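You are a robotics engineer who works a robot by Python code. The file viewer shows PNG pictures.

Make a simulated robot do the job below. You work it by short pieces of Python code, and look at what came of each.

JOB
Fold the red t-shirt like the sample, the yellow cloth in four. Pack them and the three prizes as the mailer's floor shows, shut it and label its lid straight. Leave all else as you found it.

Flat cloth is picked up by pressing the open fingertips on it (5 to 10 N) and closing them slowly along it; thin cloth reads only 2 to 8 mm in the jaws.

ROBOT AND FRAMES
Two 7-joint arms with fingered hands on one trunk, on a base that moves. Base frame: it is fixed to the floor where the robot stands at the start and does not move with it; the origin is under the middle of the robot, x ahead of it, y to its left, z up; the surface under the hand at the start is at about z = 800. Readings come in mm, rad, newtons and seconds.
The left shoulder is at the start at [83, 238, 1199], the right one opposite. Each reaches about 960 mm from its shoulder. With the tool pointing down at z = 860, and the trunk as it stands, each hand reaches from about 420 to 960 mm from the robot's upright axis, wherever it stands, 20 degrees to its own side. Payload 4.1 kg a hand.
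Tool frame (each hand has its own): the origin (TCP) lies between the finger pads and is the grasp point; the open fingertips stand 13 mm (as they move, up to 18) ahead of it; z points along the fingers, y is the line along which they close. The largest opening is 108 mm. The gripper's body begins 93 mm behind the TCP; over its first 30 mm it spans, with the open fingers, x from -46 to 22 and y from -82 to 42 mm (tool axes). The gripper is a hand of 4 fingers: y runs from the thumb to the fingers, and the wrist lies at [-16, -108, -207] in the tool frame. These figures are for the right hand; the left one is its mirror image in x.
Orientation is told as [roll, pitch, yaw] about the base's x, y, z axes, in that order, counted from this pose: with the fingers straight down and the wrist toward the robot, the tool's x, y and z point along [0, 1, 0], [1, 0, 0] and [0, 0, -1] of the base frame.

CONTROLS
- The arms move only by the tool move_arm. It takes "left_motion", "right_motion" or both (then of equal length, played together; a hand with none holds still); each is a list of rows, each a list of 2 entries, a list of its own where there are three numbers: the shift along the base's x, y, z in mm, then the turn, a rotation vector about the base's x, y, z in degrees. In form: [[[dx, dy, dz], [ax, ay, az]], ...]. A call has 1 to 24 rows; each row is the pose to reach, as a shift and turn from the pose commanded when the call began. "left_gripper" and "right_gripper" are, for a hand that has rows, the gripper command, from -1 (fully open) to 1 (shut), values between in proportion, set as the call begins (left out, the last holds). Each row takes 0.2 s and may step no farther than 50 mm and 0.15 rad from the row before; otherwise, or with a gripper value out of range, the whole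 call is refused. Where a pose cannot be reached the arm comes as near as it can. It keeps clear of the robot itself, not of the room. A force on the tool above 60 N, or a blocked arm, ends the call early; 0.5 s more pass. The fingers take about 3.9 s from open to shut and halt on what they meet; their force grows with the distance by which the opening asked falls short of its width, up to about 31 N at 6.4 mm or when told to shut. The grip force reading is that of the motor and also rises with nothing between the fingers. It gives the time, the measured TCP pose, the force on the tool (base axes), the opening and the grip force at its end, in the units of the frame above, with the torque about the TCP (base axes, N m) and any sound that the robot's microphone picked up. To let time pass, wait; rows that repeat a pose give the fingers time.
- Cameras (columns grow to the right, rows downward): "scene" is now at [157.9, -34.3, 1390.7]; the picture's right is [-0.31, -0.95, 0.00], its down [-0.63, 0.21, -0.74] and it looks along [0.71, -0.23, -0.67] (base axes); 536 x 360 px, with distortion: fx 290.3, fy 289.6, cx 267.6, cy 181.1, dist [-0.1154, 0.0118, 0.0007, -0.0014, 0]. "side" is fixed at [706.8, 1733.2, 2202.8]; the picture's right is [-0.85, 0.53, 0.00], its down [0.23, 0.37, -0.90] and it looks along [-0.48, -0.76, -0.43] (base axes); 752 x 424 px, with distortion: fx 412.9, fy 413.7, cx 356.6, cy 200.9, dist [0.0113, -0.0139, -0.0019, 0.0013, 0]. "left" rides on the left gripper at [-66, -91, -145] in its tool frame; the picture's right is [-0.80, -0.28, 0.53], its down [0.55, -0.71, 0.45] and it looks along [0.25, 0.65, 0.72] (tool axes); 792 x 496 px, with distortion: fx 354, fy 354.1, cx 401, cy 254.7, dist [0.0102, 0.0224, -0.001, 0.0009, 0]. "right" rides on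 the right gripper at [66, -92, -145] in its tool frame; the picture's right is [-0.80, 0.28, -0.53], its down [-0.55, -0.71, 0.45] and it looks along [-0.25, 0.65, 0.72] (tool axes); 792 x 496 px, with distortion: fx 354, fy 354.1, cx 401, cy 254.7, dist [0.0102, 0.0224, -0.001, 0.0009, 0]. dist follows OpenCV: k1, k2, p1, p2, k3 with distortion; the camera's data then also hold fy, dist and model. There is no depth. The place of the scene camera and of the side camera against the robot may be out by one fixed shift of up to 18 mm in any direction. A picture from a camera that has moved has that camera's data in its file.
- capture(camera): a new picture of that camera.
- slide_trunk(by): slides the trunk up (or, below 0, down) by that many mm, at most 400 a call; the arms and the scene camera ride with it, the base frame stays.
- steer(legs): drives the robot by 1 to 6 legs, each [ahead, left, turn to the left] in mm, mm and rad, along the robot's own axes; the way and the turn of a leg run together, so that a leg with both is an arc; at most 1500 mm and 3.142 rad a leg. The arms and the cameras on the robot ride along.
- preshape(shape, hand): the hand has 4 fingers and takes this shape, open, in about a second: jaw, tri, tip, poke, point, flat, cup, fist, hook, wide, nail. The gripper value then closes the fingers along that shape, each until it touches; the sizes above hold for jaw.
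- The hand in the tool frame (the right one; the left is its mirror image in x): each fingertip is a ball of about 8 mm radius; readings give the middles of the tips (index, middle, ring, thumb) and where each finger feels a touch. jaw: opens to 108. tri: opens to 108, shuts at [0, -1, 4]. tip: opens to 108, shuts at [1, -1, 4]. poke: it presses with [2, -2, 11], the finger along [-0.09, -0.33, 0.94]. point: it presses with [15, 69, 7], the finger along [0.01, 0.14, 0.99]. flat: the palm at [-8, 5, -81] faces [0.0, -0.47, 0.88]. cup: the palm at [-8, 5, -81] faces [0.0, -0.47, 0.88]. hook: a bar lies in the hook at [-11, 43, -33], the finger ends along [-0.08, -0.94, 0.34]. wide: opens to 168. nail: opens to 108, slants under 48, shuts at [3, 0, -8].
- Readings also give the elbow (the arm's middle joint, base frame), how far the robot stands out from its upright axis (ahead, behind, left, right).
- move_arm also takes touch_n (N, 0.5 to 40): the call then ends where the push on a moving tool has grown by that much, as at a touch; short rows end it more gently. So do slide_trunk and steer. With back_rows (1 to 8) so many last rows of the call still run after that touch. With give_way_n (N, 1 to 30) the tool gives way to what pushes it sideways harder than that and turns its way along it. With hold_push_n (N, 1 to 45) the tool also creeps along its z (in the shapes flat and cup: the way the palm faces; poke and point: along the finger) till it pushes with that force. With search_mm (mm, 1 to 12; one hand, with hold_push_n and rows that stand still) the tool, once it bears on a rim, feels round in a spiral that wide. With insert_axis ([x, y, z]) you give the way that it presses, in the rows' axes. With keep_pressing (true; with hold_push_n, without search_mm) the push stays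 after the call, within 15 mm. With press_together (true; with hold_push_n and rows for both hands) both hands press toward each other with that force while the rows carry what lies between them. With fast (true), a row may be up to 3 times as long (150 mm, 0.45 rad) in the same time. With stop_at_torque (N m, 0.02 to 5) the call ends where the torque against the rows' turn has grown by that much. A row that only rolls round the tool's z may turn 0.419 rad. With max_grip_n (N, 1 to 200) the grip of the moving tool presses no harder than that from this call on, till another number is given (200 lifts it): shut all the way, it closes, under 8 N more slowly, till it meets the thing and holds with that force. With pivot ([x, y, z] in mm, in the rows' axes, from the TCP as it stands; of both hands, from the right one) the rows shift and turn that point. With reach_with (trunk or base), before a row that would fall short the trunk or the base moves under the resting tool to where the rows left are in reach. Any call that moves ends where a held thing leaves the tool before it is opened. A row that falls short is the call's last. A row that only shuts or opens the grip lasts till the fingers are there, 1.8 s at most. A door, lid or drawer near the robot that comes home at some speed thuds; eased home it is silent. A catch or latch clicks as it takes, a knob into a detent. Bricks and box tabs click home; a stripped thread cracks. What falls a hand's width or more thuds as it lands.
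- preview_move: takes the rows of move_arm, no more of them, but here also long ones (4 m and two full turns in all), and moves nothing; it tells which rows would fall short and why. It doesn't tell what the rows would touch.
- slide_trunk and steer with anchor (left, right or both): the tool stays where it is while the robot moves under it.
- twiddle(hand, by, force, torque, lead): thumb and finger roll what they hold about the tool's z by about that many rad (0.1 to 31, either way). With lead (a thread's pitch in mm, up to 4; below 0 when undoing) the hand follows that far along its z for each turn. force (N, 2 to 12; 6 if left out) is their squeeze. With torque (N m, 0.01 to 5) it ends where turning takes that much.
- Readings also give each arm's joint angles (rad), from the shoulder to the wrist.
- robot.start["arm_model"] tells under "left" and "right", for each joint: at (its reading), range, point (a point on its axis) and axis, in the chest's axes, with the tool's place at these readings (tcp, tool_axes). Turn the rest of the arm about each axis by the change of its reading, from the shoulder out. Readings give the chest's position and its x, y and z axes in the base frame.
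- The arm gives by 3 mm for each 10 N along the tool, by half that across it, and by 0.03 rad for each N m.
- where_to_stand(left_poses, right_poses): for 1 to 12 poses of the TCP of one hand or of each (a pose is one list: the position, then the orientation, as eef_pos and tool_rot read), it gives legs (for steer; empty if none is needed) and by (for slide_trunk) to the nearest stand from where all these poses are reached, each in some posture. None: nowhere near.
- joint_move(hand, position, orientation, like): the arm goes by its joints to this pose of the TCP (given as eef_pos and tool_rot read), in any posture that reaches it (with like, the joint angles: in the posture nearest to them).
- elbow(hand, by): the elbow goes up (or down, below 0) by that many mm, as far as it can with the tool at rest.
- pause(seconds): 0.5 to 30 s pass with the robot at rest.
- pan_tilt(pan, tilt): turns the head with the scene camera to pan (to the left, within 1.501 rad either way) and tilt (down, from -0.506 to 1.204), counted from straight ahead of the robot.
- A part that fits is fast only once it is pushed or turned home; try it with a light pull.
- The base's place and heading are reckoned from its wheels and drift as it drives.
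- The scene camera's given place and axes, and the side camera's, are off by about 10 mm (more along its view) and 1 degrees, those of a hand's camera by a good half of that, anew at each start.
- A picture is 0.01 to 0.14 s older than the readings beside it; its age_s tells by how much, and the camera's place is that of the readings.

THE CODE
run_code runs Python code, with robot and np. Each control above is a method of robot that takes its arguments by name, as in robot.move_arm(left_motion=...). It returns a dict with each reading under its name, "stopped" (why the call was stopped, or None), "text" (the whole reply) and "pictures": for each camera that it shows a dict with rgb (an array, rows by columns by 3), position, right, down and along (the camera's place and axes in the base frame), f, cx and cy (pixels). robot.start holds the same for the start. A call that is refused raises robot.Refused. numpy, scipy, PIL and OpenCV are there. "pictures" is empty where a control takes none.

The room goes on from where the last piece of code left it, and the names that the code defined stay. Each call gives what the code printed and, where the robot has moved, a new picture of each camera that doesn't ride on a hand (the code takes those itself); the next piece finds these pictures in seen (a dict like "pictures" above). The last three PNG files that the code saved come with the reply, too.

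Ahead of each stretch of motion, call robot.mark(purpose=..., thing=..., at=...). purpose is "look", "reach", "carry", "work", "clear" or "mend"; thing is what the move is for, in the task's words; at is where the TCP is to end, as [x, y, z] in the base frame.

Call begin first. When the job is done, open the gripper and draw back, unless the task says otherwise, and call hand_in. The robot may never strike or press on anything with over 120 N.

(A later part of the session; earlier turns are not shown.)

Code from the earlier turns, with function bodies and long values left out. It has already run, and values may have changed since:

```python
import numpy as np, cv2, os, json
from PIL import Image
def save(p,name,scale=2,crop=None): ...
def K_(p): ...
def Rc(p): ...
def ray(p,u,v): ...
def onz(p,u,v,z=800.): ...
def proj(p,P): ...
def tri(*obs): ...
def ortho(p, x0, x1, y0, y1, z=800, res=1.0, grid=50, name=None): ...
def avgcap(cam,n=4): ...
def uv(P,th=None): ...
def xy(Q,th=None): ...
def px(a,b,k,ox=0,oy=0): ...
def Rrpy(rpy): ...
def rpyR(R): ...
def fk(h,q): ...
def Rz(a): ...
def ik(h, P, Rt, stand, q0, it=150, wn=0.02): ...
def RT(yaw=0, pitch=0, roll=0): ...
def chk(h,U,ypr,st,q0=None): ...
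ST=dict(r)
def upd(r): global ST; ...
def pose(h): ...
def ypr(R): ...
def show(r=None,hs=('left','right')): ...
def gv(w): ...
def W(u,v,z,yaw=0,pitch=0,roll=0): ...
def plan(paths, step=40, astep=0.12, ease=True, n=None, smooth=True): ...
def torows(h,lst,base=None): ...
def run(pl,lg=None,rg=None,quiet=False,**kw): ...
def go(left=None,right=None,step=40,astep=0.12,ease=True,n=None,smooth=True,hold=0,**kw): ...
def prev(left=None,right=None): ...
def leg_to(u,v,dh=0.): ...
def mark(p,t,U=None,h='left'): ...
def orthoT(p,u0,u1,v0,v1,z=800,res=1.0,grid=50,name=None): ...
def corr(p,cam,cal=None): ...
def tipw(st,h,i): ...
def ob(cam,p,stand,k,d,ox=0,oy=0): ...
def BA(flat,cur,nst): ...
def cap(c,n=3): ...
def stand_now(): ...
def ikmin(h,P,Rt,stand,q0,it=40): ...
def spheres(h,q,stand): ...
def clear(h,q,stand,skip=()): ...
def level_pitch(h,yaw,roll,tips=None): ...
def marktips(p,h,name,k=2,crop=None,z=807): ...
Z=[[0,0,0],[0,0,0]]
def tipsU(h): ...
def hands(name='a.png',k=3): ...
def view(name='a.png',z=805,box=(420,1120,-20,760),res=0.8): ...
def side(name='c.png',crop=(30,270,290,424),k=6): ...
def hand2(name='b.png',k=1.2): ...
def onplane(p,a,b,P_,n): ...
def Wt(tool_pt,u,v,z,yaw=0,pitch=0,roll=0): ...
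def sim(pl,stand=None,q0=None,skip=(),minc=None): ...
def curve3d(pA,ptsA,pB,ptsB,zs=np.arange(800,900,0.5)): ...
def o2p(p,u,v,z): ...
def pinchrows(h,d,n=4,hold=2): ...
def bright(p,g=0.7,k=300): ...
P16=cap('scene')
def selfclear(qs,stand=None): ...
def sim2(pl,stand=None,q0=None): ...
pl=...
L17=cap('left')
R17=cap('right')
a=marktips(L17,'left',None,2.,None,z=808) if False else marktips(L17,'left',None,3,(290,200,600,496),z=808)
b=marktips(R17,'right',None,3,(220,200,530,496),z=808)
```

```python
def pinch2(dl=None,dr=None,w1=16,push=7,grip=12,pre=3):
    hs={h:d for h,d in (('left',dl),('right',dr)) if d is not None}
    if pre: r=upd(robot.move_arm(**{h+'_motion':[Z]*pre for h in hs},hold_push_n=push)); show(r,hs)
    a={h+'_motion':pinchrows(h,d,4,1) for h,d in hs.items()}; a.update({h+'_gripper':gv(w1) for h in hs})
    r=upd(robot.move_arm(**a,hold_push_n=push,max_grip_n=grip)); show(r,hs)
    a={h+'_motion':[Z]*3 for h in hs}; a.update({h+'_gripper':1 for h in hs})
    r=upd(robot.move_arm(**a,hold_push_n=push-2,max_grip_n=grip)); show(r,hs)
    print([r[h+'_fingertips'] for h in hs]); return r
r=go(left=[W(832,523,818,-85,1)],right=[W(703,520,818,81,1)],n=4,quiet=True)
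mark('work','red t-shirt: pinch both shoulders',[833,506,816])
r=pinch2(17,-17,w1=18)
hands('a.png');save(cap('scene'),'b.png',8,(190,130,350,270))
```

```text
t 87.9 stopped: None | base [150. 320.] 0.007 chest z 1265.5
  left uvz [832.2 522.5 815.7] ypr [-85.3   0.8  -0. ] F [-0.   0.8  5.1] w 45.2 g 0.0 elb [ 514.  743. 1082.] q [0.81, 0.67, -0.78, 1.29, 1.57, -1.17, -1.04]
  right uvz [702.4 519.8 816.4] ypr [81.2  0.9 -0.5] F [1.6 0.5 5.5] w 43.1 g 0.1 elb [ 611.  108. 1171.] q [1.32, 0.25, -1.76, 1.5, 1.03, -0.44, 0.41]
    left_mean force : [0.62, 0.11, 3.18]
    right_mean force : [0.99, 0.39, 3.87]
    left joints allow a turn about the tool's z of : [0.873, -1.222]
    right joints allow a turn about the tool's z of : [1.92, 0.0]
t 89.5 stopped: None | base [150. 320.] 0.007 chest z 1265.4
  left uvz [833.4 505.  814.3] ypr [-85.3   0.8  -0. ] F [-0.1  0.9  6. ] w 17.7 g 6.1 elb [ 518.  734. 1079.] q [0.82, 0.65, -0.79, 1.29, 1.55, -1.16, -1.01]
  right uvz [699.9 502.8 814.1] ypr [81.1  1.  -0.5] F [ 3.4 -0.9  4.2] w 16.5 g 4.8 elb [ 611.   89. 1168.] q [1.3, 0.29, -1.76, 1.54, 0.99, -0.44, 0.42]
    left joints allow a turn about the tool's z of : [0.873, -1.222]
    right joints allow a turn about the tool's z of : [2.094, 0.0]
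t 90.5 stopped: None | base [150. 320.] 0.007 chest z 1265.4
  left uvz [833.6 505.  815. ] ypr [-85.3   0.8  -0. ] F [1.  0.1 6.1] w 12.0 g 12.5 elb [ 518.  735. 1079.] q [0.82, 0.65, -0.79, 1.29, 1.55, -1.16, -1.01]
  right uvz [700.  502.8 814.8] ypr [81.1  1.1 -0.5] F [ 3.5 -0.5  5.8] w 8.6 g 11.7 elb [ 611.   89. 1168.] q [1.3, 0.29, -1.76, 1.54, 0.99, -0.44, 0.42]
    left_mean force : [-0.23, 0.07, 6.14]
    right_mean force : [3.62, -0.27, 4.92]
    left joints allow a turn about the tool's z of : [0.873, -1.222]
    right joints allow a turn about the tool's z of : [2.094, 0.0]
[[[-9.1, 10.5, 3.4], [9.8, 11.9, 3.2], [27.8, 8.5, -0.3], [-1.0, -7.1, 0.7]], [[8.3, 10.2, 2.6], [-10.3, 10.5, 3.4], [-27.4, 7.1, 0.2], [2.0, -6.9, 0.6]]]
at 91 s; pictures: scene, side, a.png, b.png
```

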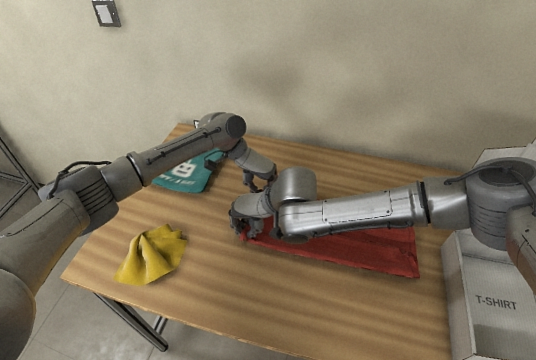

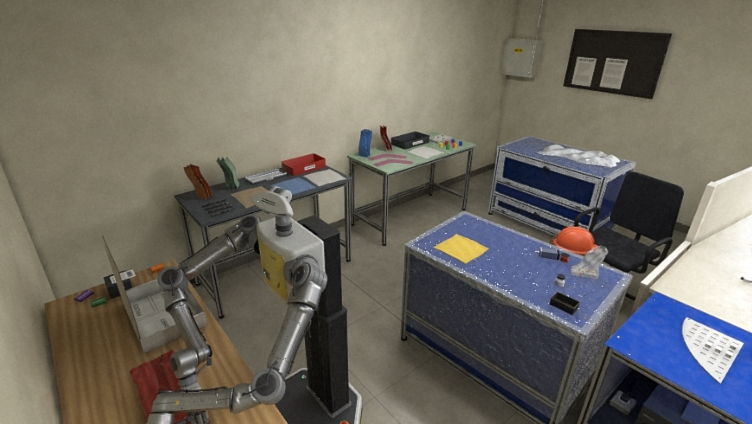

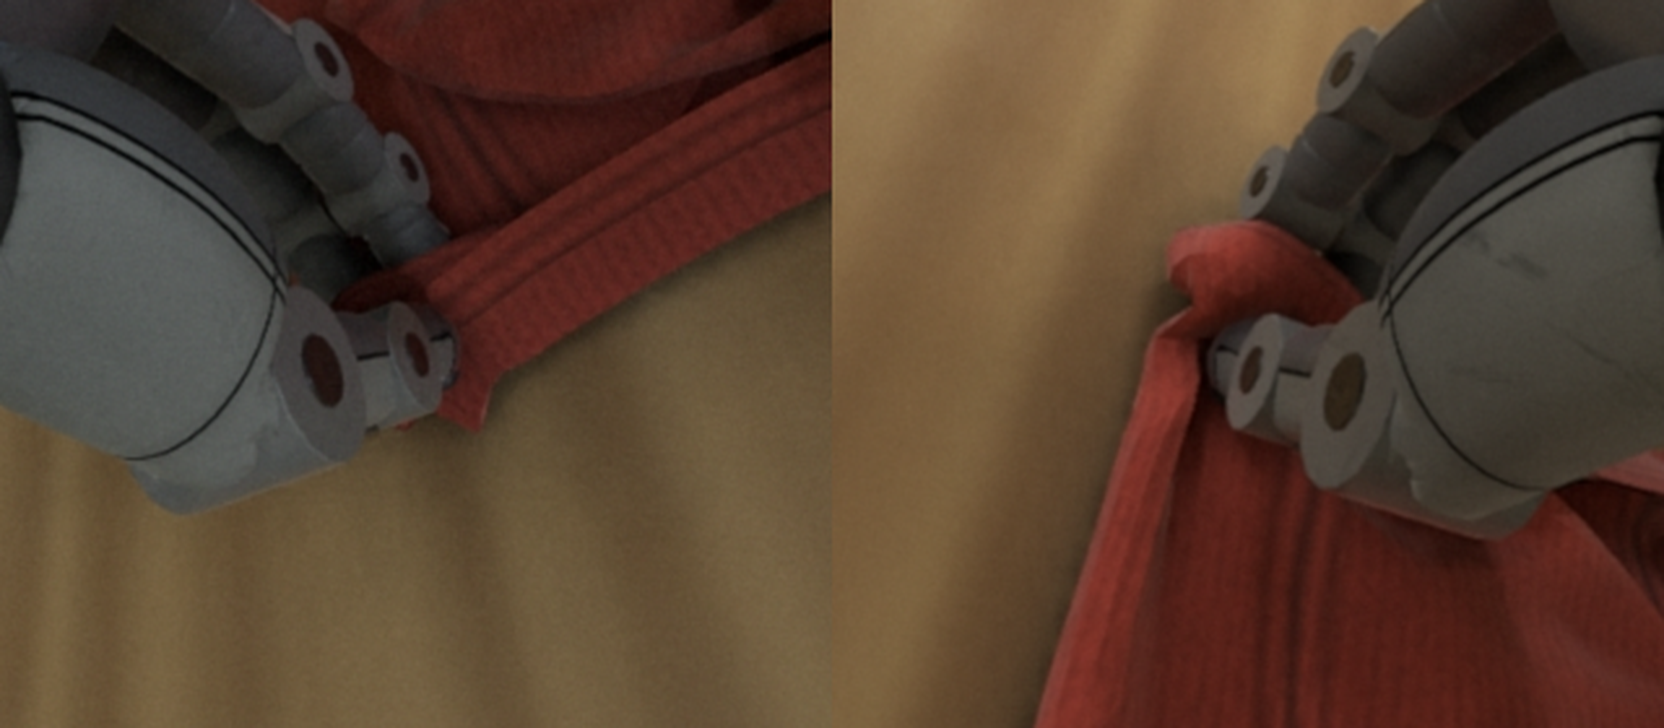

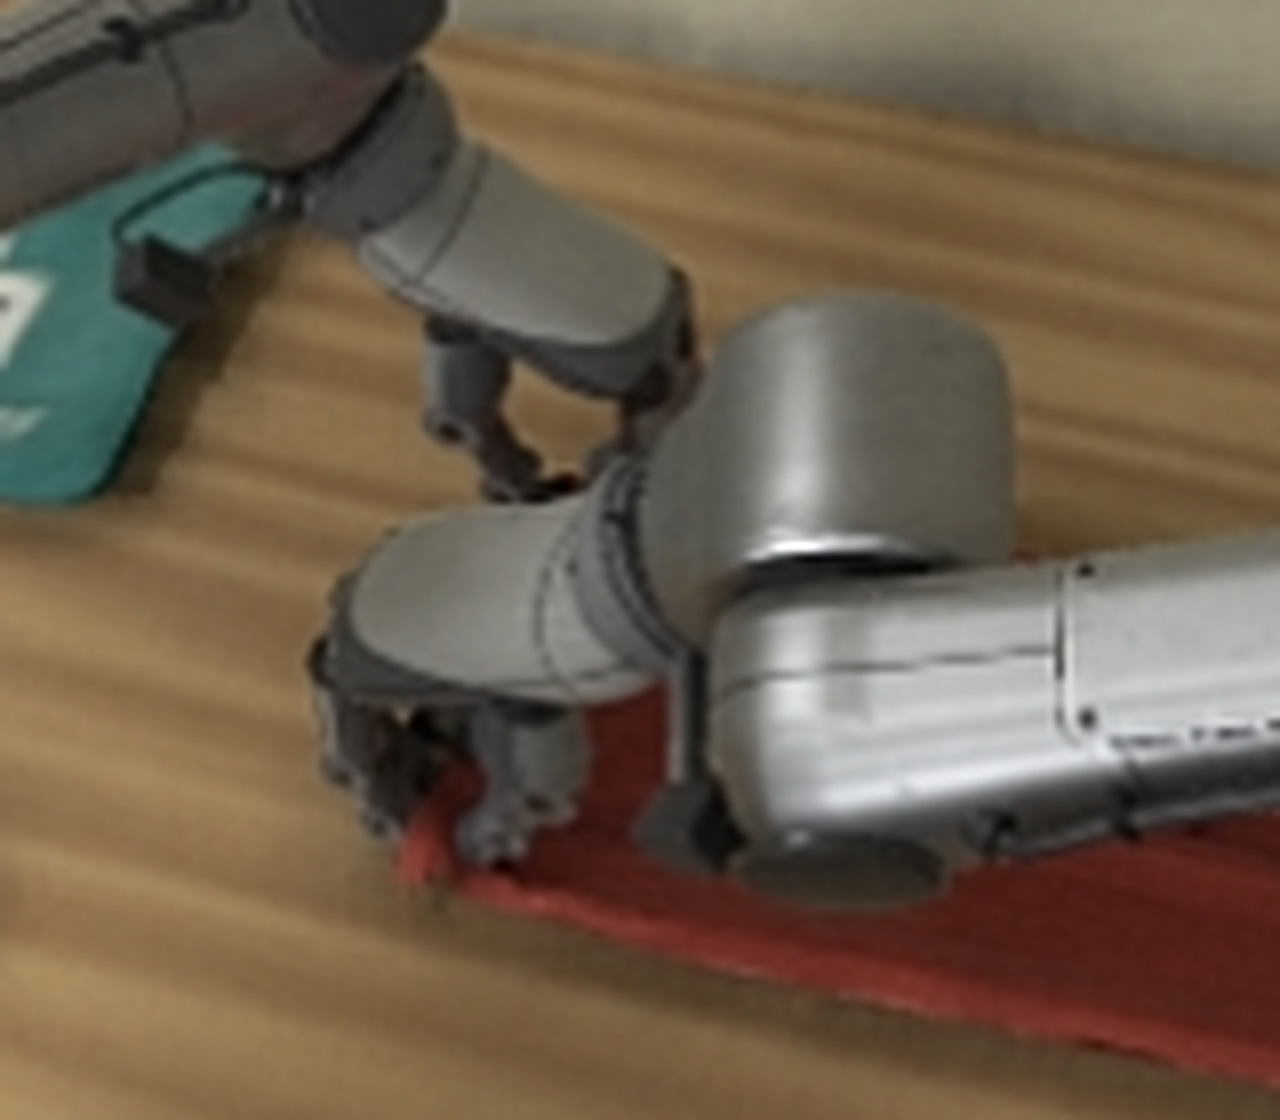

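```python
pl=plan({'left':[W(833.5,525,830,-85,1),W(833.5,560,845,-85,1),W(833.5,545,885,-85,0),W(833.5,470,940,-85,-3),W(833.5,380,968,-85,-6)],'right':[W(700,523,830,81,1),W(700,558,845,81,1),W(700,543,885,81,2),W(700,468,940,81,5),W(700,378,968,81,8)]},step=24)
sim(pl,minc=10);sim2(pl)
mark('work','red t-shirt: fold the collar half over',[833,380,968])
r=run(pl)
P18=cap('scene');orthoT(P18,550,950,0,650,808,0.5,25,'a.png');hand2('b.png');side('c.png',(90,300,260,424),9);
```

```text
left rows 15 maxerr 0 q [1.09, 0.59, -0.9, 1.48, 1.47, -1.28, -0.54] elb [ 578.  685. 1154.] {}
right rows 15 maxerr 0 q [1.39, 0.77, -1.63, 2.01, 1.15, -0.44, 0.3] elb [ 594.  -69. 1266.] {}
self (45, 'cam', 'hand', 0)
t 94.8 stopped: None | base [150. 320.] 0.007 chest z 1265.2
  left uvz [833.2 379.6 965.9] ypr [-84.7  -6.    0.4] F [1.2 0.3 1.2] w 1.5 g 12.0 elb [ 576.  689. 1145.] q [1.06, 0.58, -0.87, 1.53, 1.43, -1.3, -0.51]
  right uvz [700.3 377.3 966. ] ypr [81.   7.7  0.5] F [ 2.4 -0.6  0.5] w 0.0 g 12.2 elb [ 596.  -66. 1280.] q [1.44, 0.78, -1.69, 2.02, 1.12, -0.4, 0.36]
    left joints allow a turn about the tool's z of : [1.222, -1.222]
    right joints allow a turn about the tool's z of : [2.443, 0.0]
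at 95 s; pictures: scene, side, a.png, b.png, c.png
```

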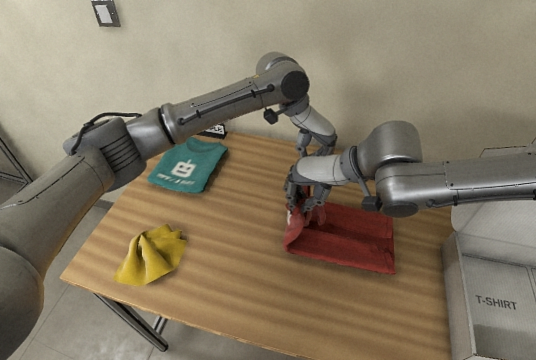

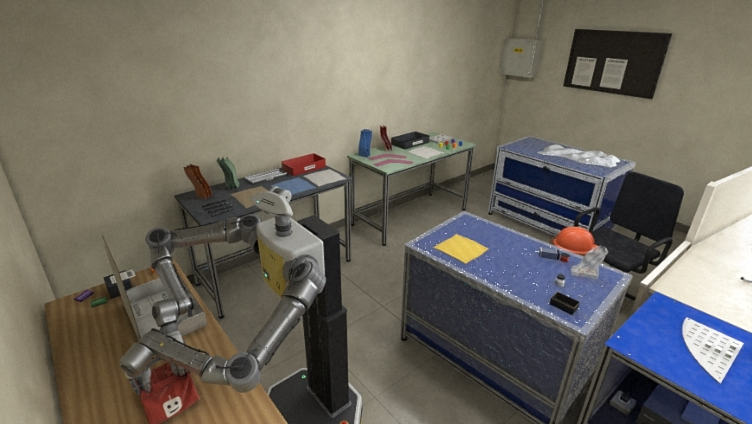

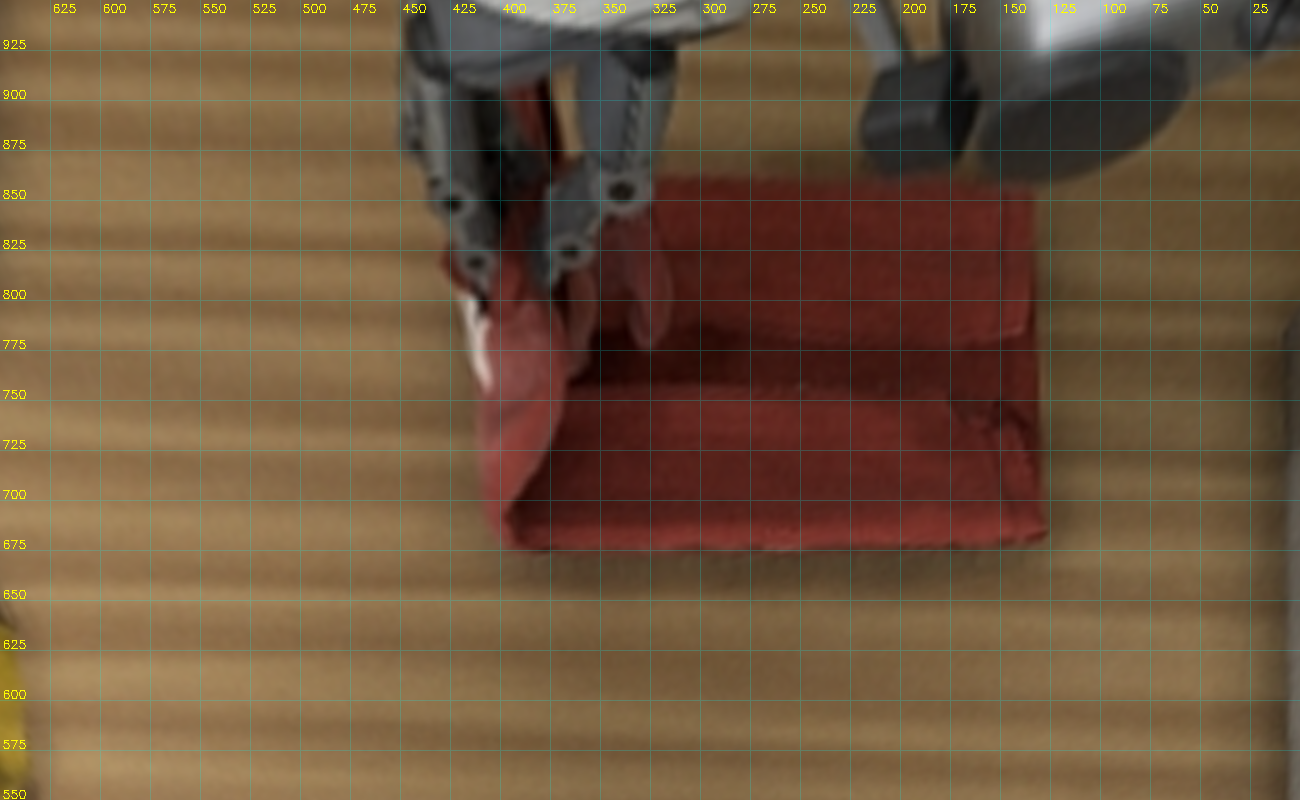

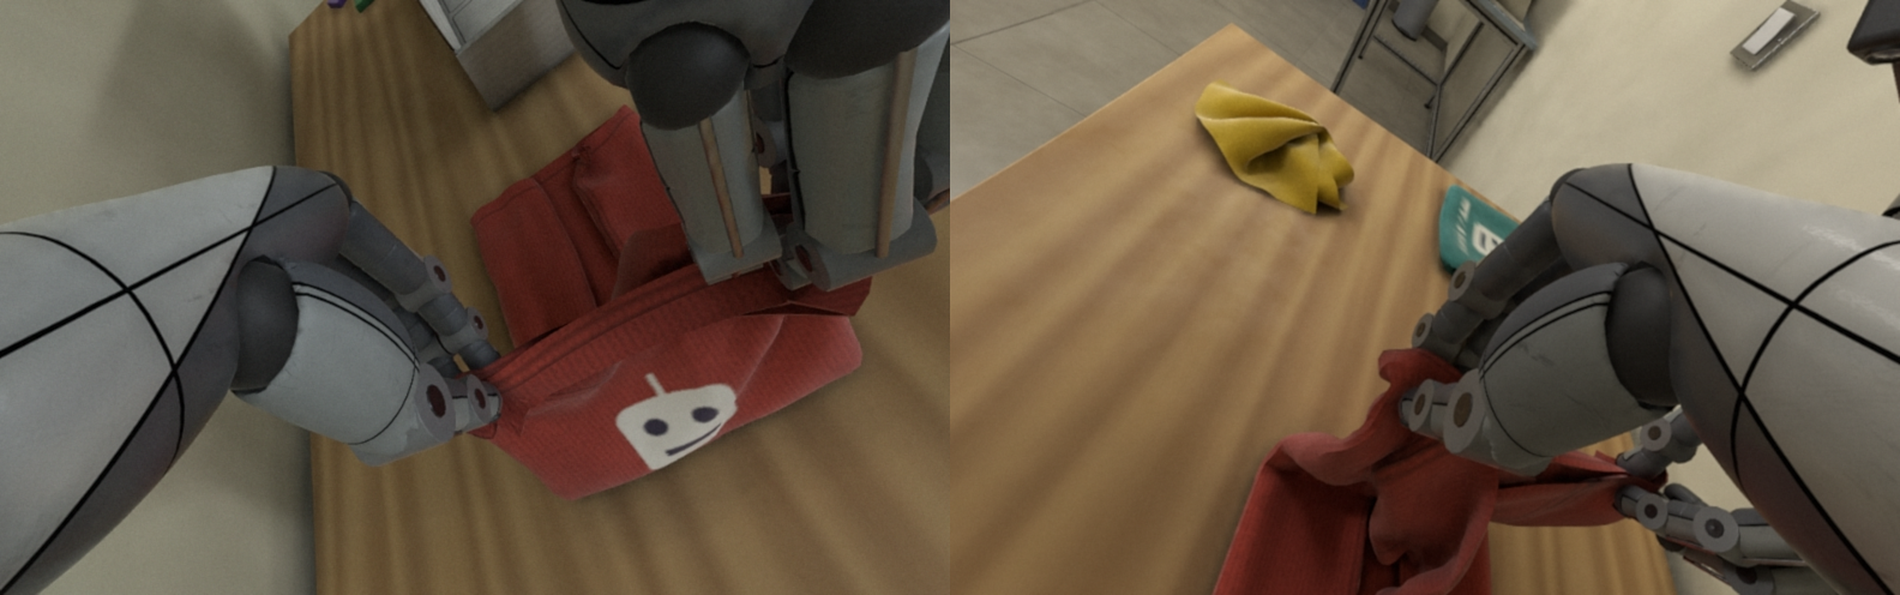

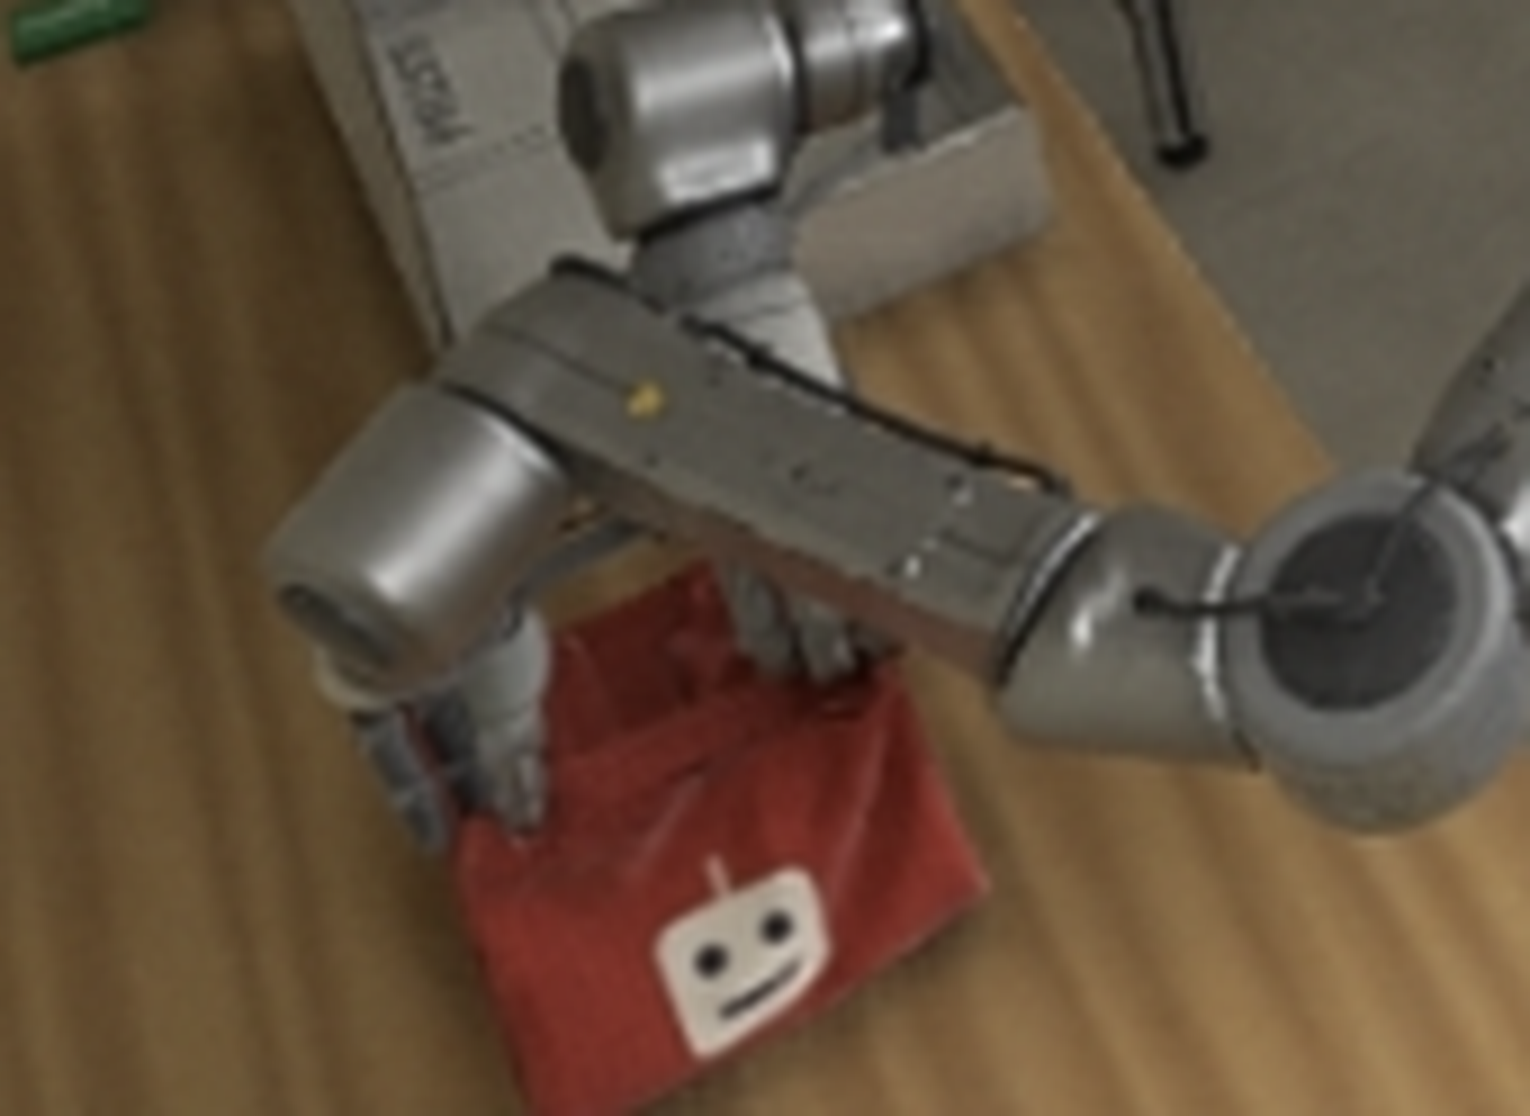

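```python
pl=plan({'left':[W(833.5,300,950,-85,-7),W(833.5,228,905,-85,-8),W(833.5,180,850,-85,-8)],'right':[W(700,298,950,81,9),W(700,226,905,81,10),W(700,178,850,81,10)]},step=32)
mark('work','red t-shirt: fold the collar half over',[833,180,850])
r=run(pl)
P19=cap('scene',1);orthoT(P19,600,950,50,500,820,0.35,25,'a.png');hand2('b.png');side('c.png',(90,300,260,424),9);
```

```text
t 97.8 stopped: None | base [150. 320.] 0.007 chest z 1263.2
  left uvz [833.9 179.  848.9] ypr [-85.3  -8.1  -0.3] F [-0.5  1.  -0.3] w 1.5 g 11.9 elb [ 582.  484. 1118.] q [1.17, 0.06, -1.03, 0.92, 1.29, -1.1, -0.57]
  right uvz [699.6 177.3 849. ] ypr [81.  10.2  0.1] F [ 1.1 -0.7  0.5] w 0.0 g 11.3 elb [ 564. -122. 1316.] q [1.54, 0.95, -2.32, 1.95, 1.22, 0.24, 0.03]
    left joints allow a turn about the tool's z of : [0.175, -1.396]
    right joints allow a turn about the tool's z of : [0.0, -1.571]
at 98 s; pictures: scene, side, a.png, b.png, c.png
```

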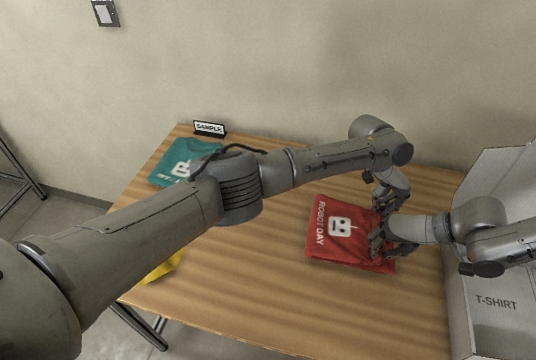

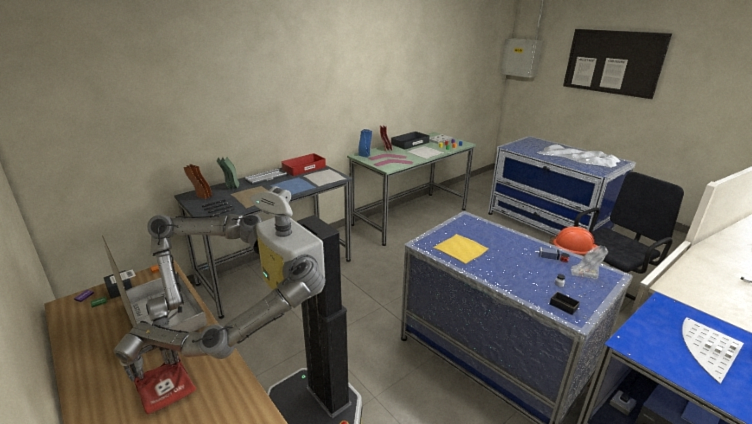

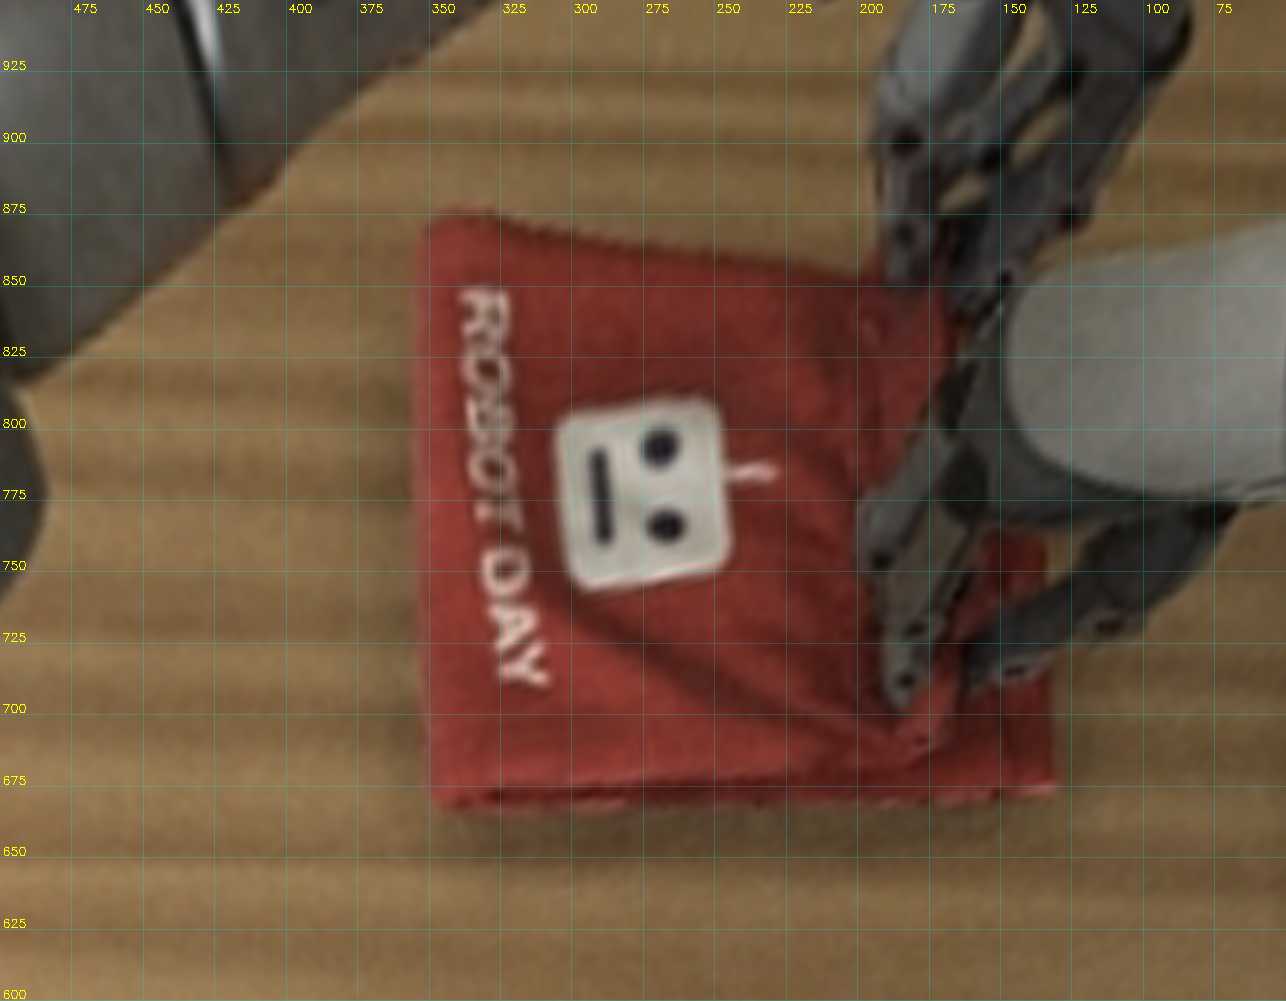

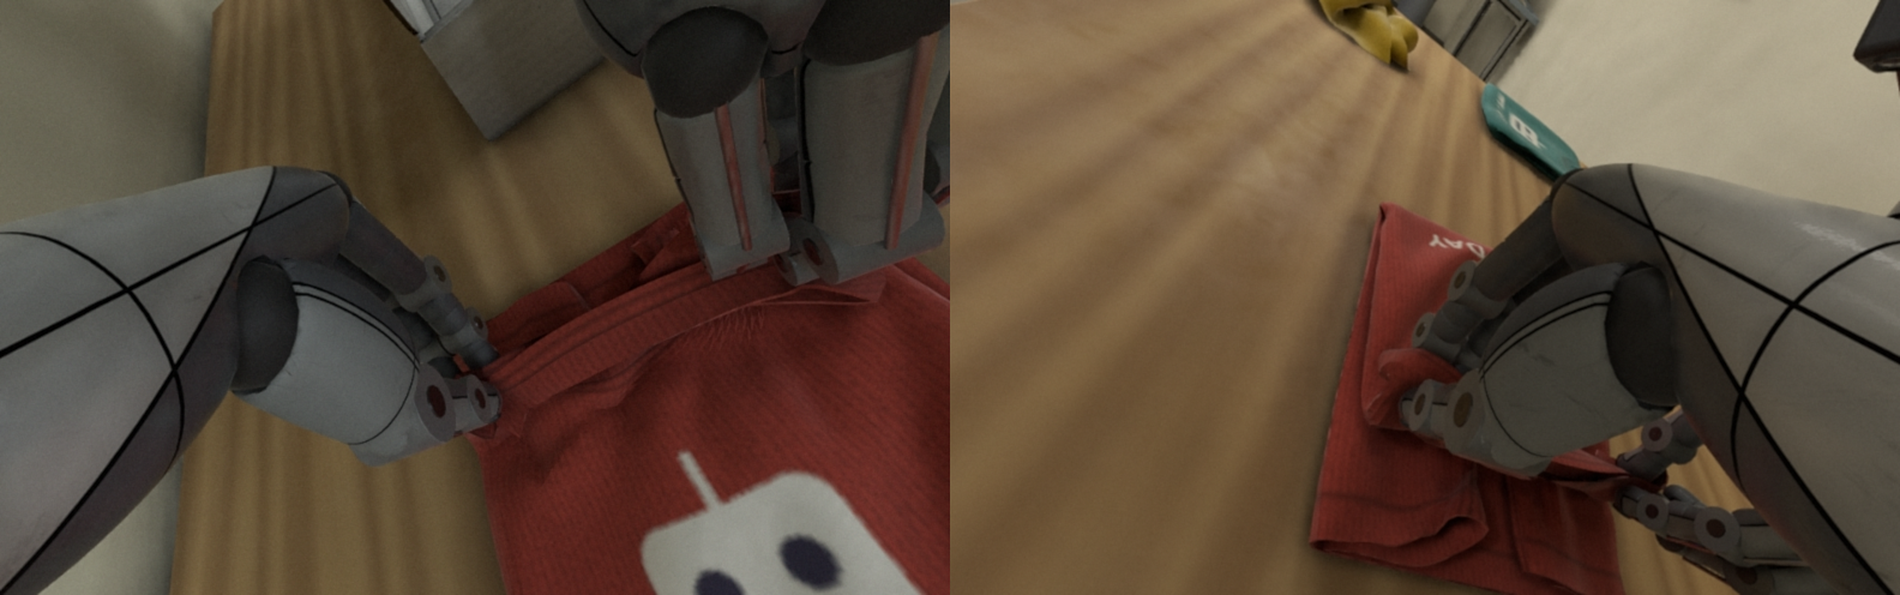

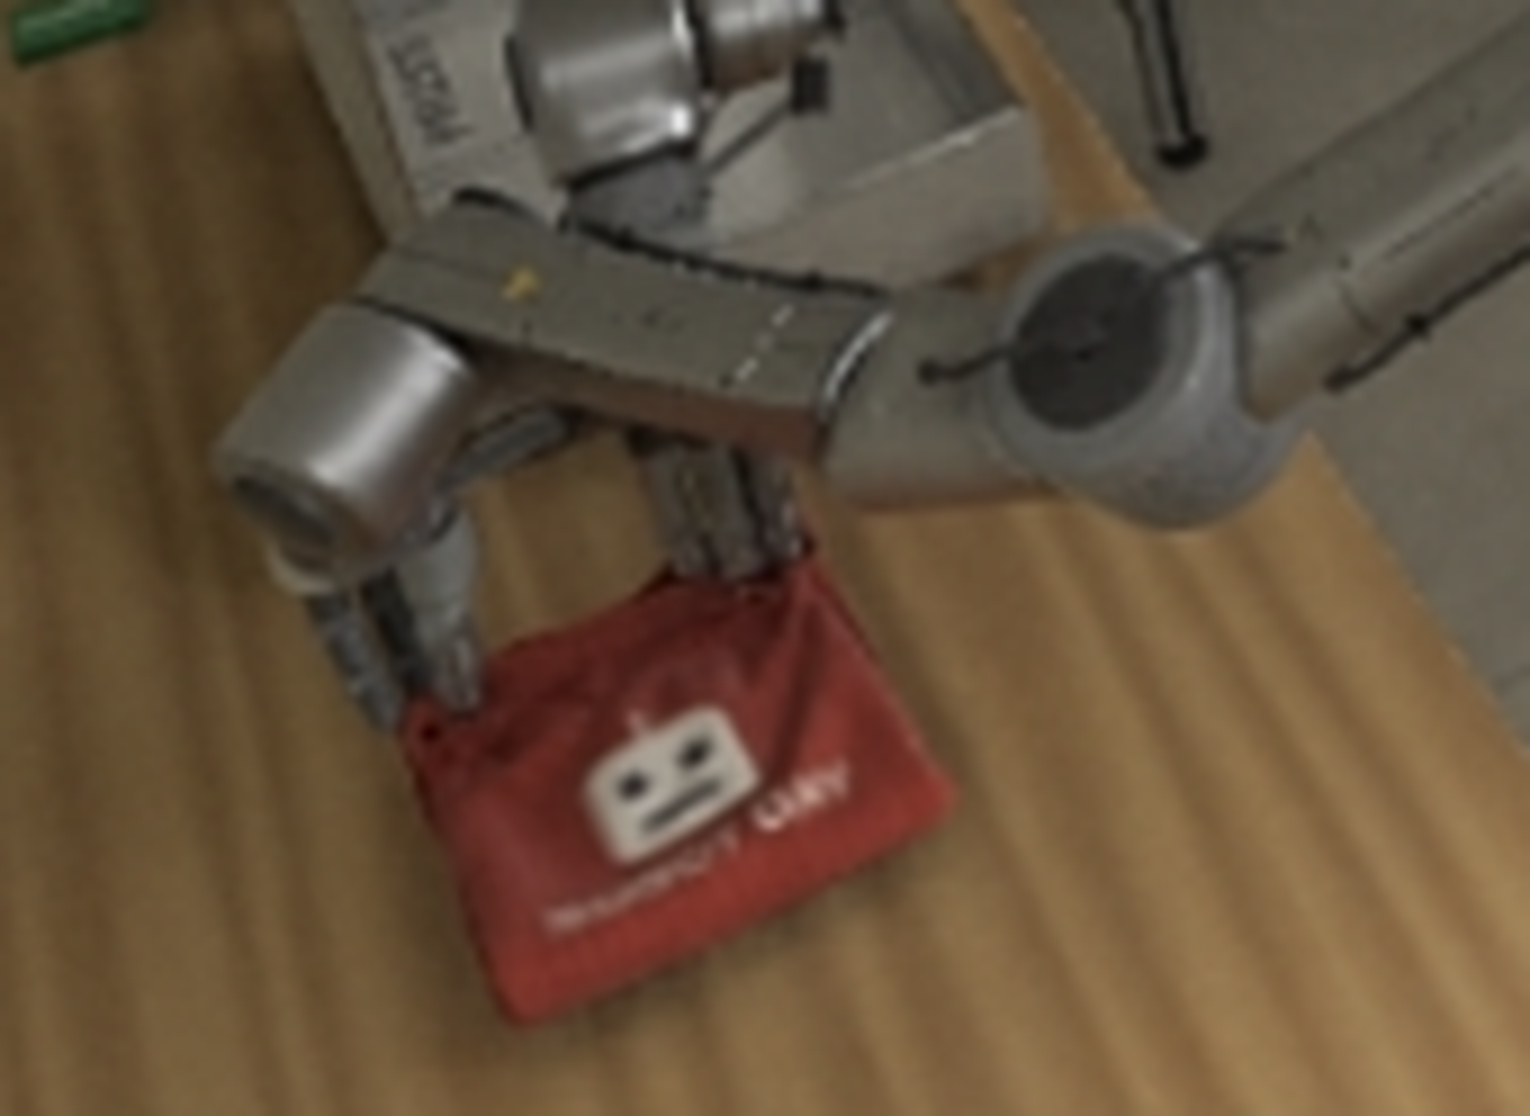

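```python
r=go(left=[W(835,163,847,-85,-7)],right=[W(699,174,846,81,9)],n=2,quiet=True)
pl=plan({'left':[W(835,155,845,-85,-6),W(835,135,839,-85,-3),W(835,112,837,-84,0),W(835,130,890,-80,2)],'right':[W(699,166,844,81,8),W(699,142,838,80,5),W(699,112,836,78,2),W(690,130,890,72,2)]},step=10)
sim(pl,minc=8);sim2(pl)
mark('clear','red t-shirt: brush the collar flat',[835,130,890])
r=run(pl,lg=gv(22),rg=gv(22))
P20=cap('scene');orthoT(P20,600,950,50,500,825,0.35,25,'a.png');L20,R20=hand2('b.png');side('c.png',(90,300,260,424),9);
```

```text
left rows 15 maxerr 0 q [1.18, 0.06, -1.03, 0.98, 1.33, -0.94, -0.46] elb [ 584.  484. 1127.] {'wing_hi': (36, 'hand', 12), 'wing_lo': (33, 'hand', 7)}
right rows 15 maxerr 0 q [1.5, 1.15, -2.17, 2.07, 1.01, -0.07, 0.29] elb [ 516. -180. 1329.] {'lid': (20, 'wrist', 5), 'wing_hi': (18, 'wrist', 1), 'wing_lo': (41, 'wrist', 1)}
self (41, 'cam', 'hand', 0)
t 104.0 stopped: None | base [150. 320.] 0.007 chest z 1263.7
  left uvz [834.8 132.5 890.6] ypr [-79.9   1.8  -0. ] F [ 0.8 -0.6 -0.3] w 22.2 g 0.1 elb [ 604.  504. 1164.] q [1.3, 0.16, -1.29, 1.06, 1.52, -0.78, -0.36]
  right uvz [689.7 130.2 889.7] ypr [72.   1.9  0.1] F [ 1.  -0.7 -0.2] w 22.4 g 0.0 elb [ 503. -193. 1314.] q [1.42, 1.19, -2.02, 2.11, 1.16, -0.18, 0.12]
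    left joints allow a turn about the tool's z of : [0.349, -1.571]
    right joints allow a turn about the tool's z of : [2.618, 0.0]
at 104 s; pictures: scene, side, a.png, b.png, c.png
```

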